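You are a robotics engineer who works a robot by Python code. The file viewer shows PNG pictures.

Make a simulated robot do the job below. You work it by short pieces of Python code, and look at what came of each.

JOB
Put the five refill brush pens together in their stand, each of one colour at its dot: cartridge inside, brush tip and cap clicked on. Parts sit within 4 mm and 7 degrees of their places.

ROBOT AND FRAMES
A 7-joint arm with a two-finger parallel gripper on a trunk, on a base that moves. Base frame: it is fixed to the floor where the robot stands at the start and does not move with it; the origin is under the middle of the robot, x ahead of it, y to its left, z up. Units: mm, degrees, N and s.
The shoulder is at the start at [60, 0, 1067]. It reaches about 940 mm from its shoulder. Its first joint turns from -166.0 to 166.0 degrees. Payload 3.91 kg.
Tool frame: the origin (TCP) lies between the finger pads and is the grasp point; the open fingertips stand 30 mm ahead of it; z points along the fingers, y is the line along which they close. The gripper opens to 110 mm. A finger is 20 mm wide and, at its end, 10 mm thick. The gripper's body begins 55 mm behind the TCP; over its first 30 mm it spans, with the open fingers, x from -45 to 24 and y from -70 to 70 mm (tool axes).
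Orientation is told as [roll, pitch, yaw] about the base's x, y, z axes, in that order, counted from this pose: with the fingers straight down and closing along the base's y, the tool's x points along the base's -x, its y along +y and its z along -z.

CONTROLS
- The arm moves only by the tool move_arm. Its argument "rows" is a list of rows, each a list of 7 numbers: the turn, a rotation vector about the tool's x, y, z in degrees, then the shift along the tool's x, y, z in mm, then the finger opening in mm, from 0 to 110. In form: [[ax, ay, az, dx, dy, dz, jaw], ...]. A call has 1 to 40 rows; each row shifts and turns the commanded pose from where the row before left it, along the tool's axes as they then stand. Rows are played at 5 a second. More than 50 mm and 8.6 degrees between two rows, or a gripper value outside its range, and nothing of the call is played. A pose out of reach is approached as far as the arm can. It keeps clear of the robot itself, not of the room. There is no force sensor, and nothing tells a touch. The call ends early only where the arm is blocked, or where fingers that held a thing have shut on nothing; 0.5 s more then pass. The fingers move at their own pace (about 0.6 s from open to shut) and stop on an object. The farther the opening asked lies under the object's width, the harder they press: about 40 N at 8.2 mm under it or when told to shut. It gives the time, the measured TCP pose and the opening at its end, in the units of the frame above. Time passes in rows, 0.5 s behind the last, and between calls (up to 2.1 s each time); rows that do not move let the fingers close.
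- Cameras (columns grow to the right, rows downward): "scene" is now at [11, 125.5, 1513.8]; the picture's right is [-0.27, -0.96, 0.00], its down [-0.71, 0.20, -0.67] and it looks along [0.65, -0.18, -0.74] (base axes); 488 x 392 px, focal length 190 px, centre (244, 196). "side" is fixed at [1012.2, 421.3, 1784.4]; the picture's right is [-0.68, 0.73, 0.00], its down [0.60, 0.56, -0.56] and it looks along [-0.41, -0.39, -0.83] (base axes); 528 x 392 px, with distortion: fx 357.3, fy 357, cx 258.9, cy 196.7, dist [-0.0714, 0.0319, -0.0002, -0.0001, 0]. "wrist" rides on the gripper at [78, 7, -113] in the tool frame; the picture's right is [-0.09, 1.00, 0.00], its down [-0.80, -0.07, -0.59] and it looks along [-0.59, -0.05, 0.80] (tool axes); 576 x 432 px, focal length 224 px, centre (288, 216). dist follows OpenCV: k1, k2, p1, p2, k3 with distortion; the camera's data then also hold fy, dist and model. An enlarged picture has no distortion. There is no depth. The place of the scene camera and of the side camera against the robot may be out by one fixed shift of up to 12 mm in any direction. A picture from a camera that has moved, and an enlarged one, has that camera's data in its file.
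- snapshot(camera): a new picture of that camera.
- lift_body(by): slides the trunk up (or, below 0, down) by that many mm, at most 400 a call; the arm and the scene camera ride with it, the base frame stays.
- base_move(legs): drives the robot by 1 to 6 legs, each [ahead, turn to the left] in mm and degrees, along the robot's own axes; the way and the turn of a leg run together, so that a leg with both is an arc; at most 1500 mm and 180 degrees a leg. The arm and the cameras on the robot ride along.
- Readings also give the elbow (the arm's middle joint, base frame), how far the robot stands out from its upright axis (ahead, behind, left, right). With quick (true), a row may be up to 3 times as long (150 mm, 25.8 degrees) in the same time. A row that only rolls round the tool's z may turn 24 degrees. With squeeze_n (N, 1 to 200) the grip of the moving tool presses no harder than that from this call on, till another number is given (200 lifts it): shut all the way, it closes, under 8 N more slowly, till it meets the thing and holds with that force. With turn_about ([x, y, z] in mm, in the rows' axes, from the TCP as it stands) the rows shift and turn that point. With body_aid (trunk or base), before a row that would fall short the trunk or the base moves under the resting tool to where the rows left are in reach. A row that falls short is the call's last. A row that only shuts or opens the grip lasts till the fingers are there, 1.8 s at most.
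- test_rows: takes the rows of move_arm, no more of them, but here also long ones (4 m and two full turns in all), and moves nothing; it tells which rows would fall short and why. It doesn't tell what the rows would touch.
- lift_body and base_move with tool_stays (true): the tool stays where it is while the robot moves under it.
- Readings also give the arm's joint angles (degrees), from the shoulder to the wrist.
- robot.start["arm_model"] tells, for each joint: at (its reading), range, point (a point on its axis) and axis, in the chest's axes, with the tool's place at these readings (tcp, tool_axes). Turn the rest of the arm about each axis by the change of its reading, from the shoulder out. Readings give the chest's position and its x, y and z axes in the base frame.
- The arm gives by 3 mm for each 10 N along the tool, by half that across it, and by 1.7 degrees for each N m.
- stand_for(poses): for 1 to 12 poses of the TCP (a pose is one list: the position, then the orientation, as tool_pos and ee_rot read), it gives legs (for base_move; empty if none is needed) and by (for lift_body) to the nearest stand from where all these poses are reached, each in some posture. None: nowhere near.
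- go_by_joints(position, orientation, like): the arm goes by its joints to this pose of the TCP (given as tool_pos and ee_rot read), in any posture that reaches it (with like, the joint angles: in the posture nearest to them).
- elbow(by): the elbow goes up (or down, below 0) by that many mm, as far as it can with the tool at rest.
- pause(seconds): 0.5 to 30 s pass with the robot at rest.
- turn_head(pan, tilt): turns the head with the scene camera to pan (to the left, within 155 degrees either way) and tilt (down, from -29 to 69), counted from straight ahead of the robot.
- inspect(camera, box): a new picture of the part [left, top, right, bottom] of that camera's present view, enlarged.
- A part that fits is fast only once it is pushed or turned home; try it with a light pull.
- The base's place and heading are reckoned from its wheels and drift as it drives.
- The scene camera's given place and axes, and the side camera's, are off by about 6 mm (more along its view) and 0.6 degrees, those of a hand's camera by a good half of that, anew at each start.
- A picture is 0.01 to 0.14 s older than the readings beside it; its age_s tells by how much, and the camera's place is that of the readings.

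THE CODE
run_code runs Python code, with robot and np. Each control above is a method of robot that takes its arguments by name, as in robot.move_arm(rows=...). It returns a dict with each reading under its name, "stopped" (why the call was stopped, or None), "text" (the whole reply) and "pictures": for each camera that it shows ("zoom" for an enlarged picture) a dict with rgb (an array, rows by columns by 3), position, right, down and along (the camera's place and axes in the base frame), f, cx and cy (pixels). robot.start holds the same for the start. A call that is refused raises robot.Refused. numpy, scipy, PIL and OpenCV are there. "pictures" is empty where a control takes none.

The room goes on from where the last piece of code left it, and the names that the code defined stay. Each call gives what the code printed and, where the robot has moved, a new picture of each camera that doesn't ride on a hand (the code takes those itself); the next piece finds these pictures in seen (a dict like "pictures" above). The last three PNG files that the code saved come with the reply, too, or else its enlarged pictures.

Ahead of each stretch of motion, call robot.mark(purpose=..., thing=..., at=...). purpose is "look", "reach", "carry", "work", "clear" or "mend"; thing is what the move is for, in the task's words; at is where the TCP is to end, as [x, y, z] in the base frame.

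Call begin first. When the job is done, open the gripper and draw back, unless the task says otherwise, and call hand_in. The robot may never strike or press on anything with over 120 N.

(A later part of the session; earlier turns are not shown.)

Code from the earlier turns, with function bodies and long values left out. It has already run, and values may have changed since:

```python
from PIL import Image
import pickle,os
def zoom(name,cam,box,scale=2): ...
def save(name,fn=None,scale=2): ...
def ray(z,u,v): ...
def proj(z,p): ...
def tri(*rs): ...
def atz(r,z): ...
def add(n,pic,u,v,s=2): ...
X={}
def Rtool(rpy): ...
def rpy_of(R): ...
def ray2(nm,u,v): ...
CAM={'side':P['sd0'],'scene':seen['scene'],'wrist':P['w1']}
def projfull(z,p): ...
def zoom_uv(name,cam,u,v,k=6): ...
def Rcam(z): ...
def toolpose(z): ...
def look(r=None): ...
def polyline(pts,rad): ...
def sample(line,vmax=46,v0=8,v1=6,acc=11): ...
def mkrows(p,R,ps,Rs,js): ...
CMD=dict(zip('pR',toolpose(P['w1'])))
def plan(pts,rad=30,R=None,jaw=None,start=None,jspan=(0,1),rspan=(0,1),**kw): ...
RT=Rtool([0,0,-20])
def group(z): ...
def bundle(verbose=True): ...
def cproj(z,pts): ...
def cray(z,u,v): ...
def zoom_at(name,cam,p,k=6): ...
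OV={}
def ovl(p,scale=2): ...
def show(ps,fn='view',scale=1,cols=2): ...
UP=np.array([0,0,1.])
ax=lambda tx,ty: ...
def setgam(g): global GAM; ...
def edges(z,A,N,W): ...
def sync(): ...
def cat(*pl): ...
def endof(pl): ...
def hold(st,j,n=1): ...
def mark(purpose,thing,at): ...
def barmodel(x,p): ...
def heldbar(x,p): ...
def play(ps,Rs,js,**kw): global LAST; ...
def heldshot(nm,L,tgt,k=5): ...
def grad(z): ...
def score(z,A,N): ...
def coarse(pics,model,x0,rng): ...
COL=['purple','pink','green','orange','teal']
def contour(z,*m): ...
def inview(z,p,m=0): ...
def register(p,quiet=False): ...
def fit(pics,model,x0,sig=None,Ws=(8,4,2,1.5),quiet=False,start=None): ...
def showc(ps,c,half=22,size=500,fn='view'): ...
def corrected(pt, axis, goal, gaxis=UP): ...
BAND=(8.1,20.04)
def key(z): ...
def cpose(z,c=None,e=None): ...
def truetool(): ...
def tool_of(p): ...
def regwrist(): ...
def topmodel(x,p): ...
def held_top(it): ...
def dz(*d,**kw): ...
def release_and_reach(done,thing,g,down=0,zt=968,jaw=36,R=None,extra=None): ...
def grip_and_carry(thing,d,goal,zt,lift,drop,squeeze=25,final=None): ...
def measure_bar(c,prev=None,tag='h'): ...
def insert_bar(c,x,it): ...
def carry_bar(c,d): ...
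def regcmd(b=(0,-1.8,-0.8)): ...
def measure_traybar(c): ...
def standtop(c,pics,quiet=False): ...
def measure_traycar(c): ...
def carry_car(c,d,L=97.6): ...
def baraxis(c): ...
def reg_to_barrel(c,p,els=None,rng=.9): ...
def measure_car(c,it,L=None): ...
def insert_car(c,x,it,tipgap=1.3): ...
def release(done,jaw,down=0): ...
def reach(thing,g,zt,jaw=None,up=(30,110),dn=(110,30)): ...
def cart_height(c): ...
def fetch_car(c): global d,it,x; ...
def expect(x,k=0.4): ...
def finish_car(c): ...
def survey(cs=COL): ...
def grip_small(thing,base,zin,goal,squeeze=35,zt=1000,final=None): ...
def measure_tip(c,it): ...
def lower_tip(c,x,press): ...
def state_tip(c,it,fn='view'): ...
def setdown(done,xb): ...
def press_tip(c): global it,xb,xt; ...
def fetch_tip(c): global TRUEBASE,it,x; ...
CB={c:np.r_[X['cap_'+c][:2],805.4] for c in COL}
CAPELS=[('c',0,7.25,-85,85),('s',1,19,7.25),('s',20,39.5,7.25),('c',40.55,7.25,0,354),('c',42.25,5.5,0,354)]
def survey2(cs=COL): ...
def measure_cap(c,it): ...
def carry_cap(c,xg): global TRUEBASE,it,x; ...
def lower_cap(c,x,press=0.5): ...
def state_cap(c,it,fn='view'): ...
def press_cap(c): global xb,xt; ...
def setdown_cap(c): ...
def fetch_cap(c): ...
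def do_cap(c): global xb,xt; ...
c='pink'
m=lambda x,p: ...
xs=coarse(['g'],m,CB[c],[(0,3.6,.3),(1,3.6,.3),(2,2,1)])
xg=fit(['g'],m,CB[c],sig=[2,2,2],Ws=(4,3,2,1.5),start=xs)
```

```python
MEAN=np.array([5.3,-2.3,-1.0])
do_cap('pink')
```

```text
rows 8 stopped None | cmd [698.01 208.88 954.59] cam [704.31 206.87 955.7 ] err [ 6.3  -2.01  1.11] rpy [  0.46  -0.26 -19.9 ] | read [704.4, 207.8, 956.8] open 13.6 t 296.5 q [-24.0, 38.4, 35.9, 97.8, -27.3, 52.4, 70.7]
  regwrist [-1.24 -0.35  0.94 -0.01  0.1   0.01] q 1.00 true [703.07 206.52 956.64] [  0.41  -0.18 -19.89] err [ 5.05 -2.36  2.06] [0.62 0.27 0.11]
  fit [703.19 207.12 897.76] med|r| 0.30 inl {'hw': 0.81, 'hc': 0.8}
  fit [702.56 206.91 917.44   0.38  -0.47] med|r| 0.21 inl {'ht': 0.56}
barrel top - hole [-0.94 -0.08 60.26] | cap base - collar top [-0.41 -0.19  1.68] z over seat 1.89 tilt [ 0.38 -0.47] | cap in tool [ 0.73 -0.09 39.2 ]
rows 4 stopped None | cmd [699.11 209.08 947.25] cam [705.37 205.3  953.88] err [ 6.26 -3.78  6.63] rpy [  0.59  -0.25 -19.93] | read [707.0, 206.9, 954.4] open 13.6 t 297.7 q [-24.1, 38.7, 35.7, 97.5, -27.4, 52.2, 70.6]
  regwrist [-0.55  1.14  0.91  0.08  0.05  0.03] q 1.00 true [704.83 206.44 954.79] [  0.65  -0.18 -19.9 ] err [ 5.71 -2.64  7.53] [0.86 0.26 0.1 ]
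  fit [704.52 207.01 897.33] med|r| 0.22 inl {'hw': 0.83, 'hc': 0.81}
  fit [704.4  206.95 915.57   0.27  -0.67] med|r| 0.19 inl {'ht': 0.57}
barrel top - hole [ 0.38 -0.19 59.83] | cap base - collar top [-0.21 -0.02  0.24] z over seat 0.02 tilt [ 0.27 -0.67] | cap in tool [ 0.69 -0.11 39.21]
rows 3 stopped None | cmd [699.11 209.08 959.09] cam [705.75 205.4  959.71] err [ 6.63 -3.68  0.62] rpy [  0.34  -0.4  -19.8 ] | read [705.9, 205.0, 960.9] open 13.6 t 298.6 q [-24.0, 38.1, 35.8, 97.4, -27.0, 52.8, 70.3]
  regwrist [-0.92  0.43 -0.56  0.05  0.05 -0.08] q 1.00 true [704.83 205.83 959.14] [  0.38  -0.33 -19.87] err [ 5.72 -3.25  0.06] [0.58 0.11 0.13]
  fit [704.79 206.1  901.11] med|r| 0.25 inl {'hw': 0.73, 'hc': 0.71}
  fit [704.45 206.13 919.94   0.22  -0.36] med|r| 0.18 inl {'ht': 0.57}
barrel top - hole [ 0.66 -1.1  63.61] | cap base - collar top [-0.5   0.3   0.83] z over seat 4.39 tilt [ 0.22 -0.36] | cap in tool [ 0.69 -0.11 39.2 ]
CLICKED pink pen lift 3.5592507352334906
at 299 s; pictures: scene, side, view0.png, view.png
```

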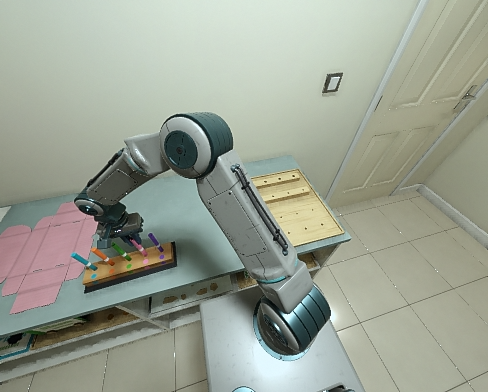

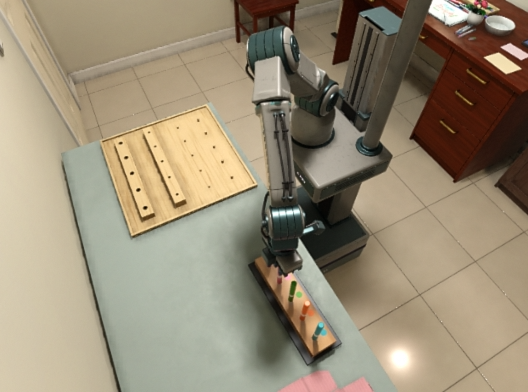

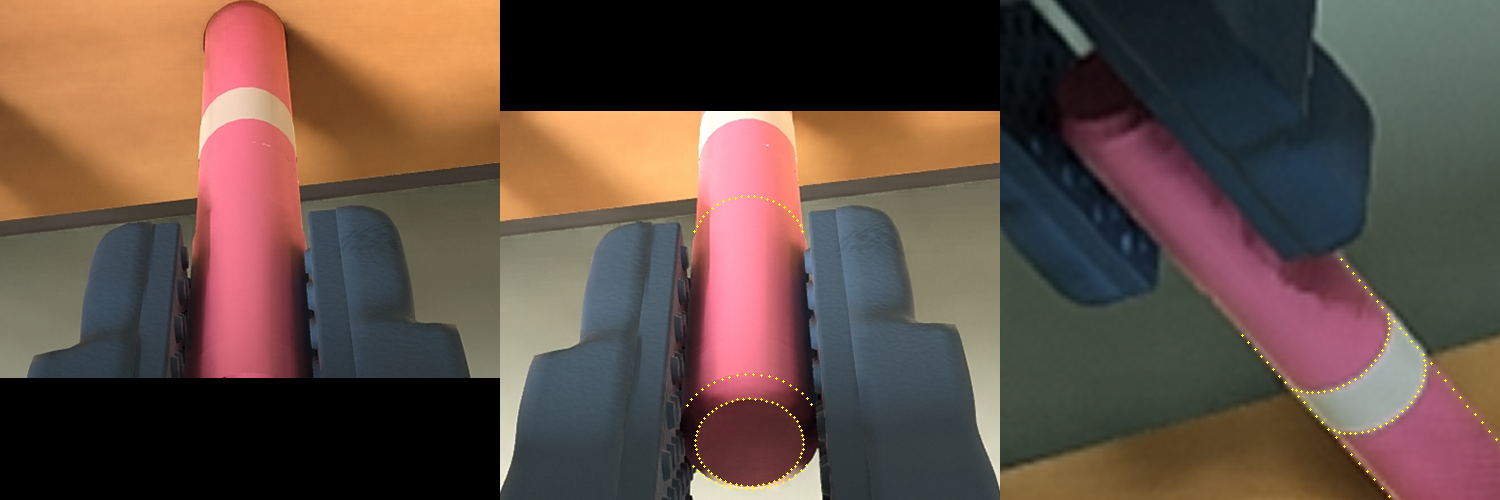

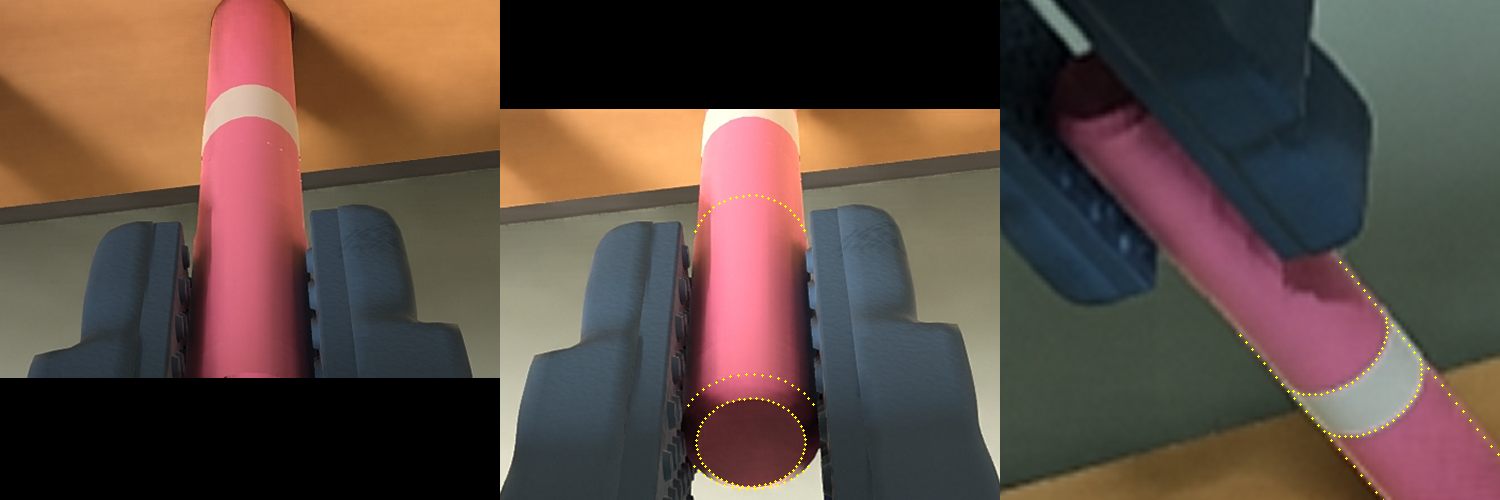

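```python
setdown_cap('pink')
p=CMD['p']; g=np.array([600,40,1090.]); mark('clear','pink cap',g)
play(*plan([[*p[:2],1075],g],rad=[(60,90)],R=RT,jaw=80,jspan=(0.4,1),v0=10,v1=6,acc=9))
OV.clear(); CAM['scene']=robot.snapshot(camera='scene')['pictures']['scene']
for c in COL:
    h=X['hole_'+c]; t0=h+[0,0,55]; zoom_at('a','scene',t0,6); zoom_at('b','side',t0,6); ra=register('a',1); rb=register('b',1)
    m=lambda x,p:(x[:3],np.r_[(x[:2]-h[:2])/75,1],[('c',-BAND[0],7.02,-70,70),('c',-BAND[1],7.02,-70,70),('s',-50,-20,6.97),('s',-20,16,6.97)])
    x0=[*h[:2],897.55]; xs=coarse(['a','b'],m,x0,[(0,1.2,.3),(1,1.2,.3),(2,3,1)]); xb=fit(['a','b'],m,x0,sig=[2,2,4],Ws=(3,2,1.5),start=xs,quiet=True); q1=fit.q
    a_=np.r_[(xb[:2]-h[:2])/75,1]
    m=lambda x,p:(x[:3],a_,[('s',1,39,7.2),('c',40.55,7.2,-100,100),('c',42.25,5.5,0,354)])
    xc=fit(['a','b'],m,xb+18*a_,sig=[2,2,4],Ws=(3,2,1.5),quiet=True)
    print(c,'barrel top - hole',xb-h,'lean %.2f'%np.degrees(np.linalg.norm(a_[:2])),'cap - its place',xc-h-[0,0,78],'q %.2f %.2f'%(q1,fit.q),'stand shift',rb)
zoom_at('fin_c','scene',X['hole_green']+[0,0,45],4); save('fin_c')
zoom_at('fin_d','side',X['hole_green']+[0,0,45],2.8); save('fin_d')
zoom('fin_t','side',[90,95,270,245]); save('fin_t',scale=1)
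```

```text
rows 3 stopped None | cmd [699.11 209.08 954.1 ] cam [705.3  205.6  953.99] err [ 6.18 -3.49 -0.11] rpy [  0.52  -0.33 -19.86] | read [706.1, 205.5, 954.8] open 35.7 t 299.5 q [-24.1, 38.5, 35.5, 97.8, -27.3, 52.0, 70.4]
rows 10 stopped None | cmd [ 600.   40. 1090.] cam [ 606.65   36.17 1088.03] err [ 6.65 -3.83 -1.97] rpy [  0.54  -0.14 -19.69] | read [606.0, 36.2, 1089.2] open 80.1 t 301.9 q [6.1, 3.7, 41.5, 118.6, -2.5, 58.2, 36.2]
purple barrel top - hole [ 0.17  0.02 60.03] lean 0.13 cap - its place [0.02 0.07 0.96] q 0.92 0.90 stand shift [-0.19 -0.05]
pink barrel top - hole [ 0.24  0.28 60.01] lean 0.28 cap - its place [-0.01  0.19  0.95] q 0.91 0.92 stand shift [ 0.02 -0.11]
green barrel top - hole [ 0.52  0.47 59.99] lean 0.54 cap - its place [0.14 0.25 0.96] q 0.93 0.79 stand shift [ 0.04 -0.03]
orange barrel top - hole [ 0.3   0.3  59.99] lean 0.32 cap - its place [0.05 0.18 0.89] q 0.92 0.84 stand shift [-0.05  0.09]
teal barrel top - hole [ 0.28  0.01 60.02] lean 0.21 cap - its place [-0.02  0.05  1.01] q 0.90 0.80 stand shift [-0.03 -0.01]
at 302 s; pictures: scene, side, fin_c.png, fin_d.png, fin_t.png
```

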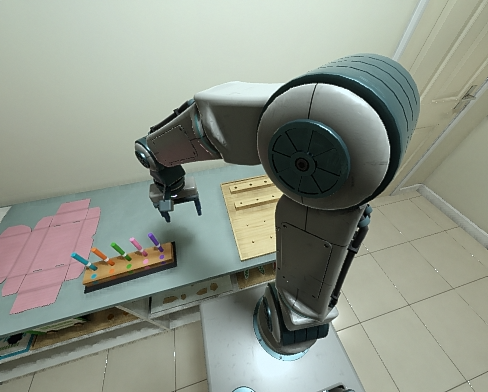

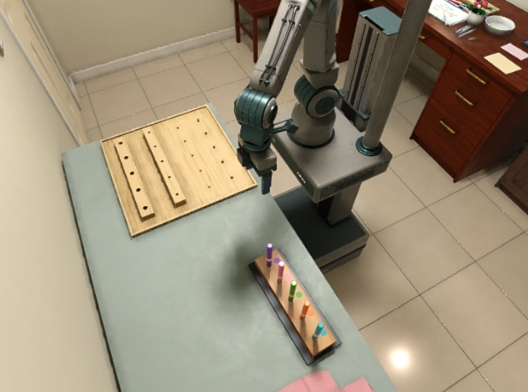

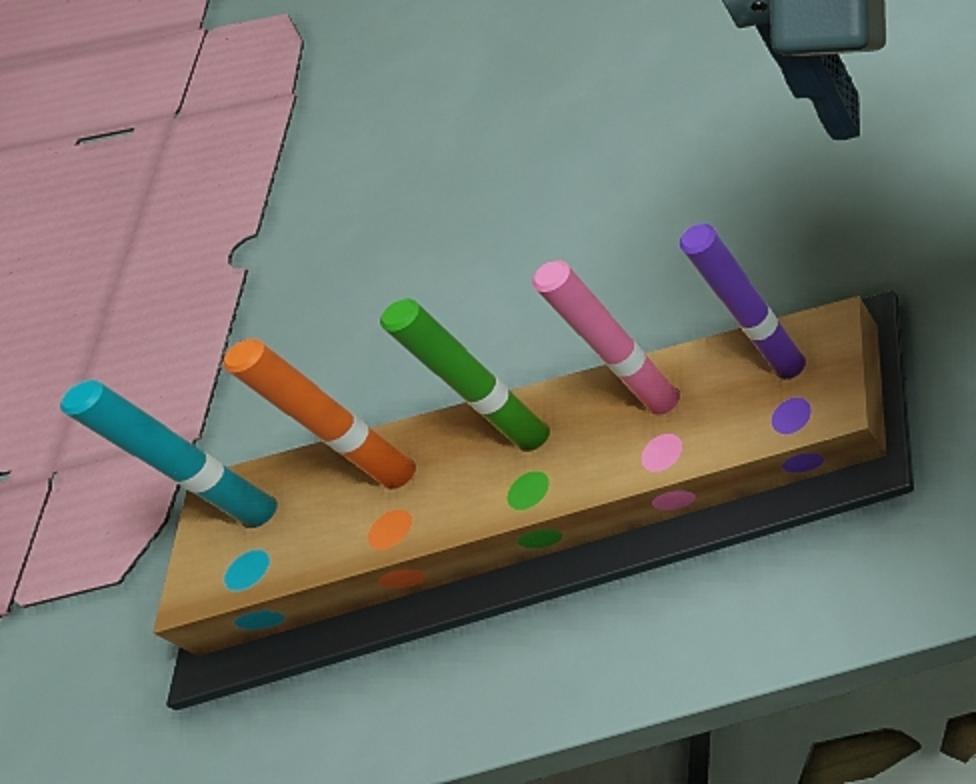

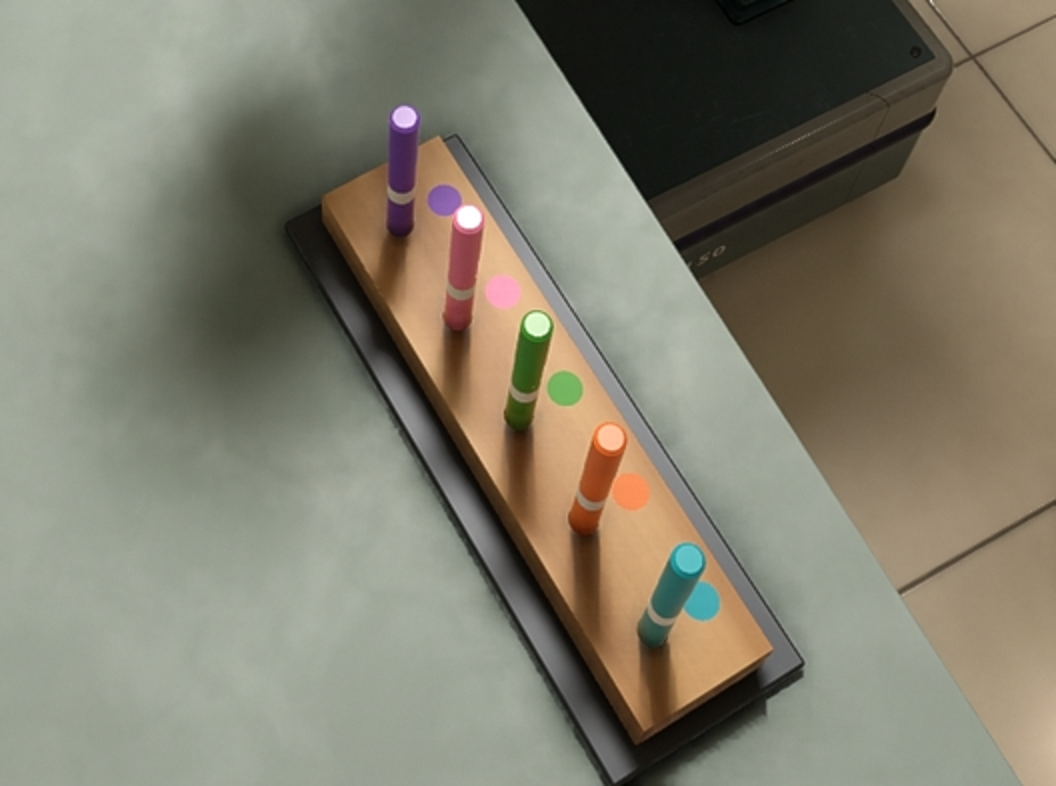

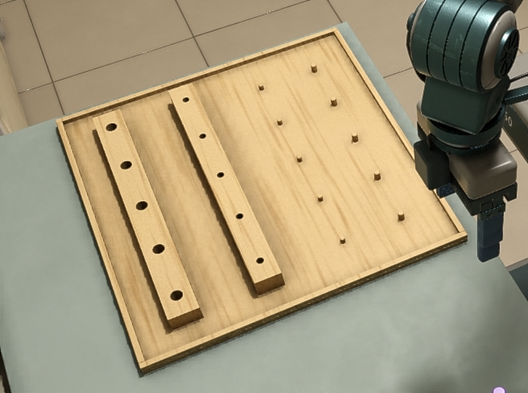

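```python
OV.clear()
for c,pp in [('purple',['sd_c','s1_b']),('teal',['sd_c','s1_b']),('green',['sd_d','s1_b'])]:
    m=lambda x,p:(x[:3],UP,[('s',1,39,7.2),('c',40.55,7.2,-100,100),('c',42.25,5.5,0,354)])
    print('same fit on the tray',c,fit(pp,m,CB[c],sig=[2,2,4],Ws=(3,2,1.5),quiet=True)-CB[c])
OV.clear(); ims=[]
for c in COL:
    t0=X['hole_'+c]+[0,0,72]; zoom_at('f_'+c,'scene',t0,6); zoom_at('e_'+c,'wrist',t0,6)
    showc(['f_'+c,'e_'+c],t0,half=24,size=340,fn='tmp'); ims.append(np.array(Image.open('tmp.png')))
os.remove('tmp.png')
Image.fromarray(np.vstack([np.hstack([i[:,:340] for i in ims]),np.hstack([i[:,340:] for i in ims])])).save('seams.png')
```

```text
same fit on the tray purple [ 0.01 -0.25  0.6 ]
same fit on the tray teal [ 0.12 -0.3   0.62]
same fit on the tray green [-0.17 -0.57  0.3 ]
at 302 s; pictures: seams.png
```

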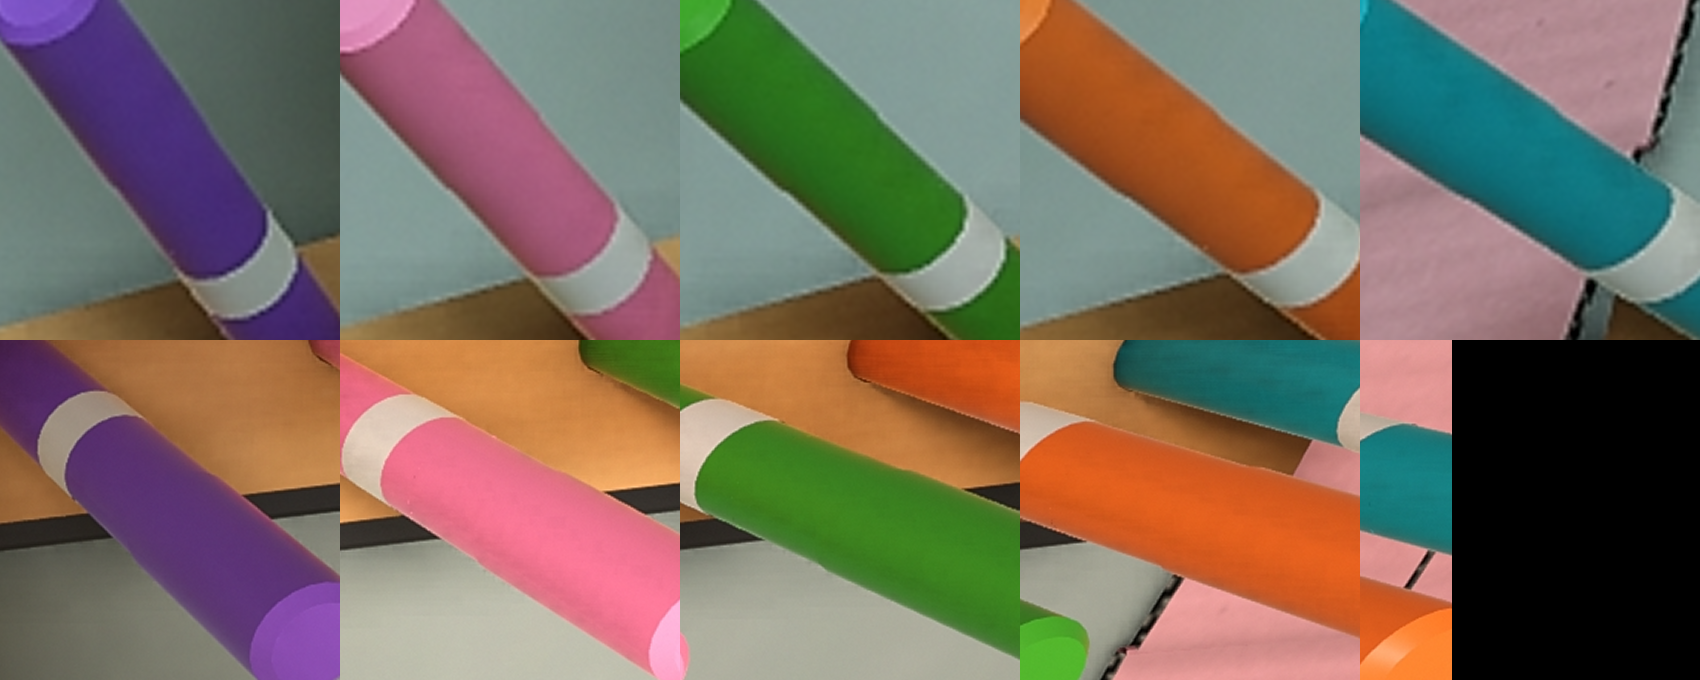

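Request:
hand_in()

```text
Handed in.
```

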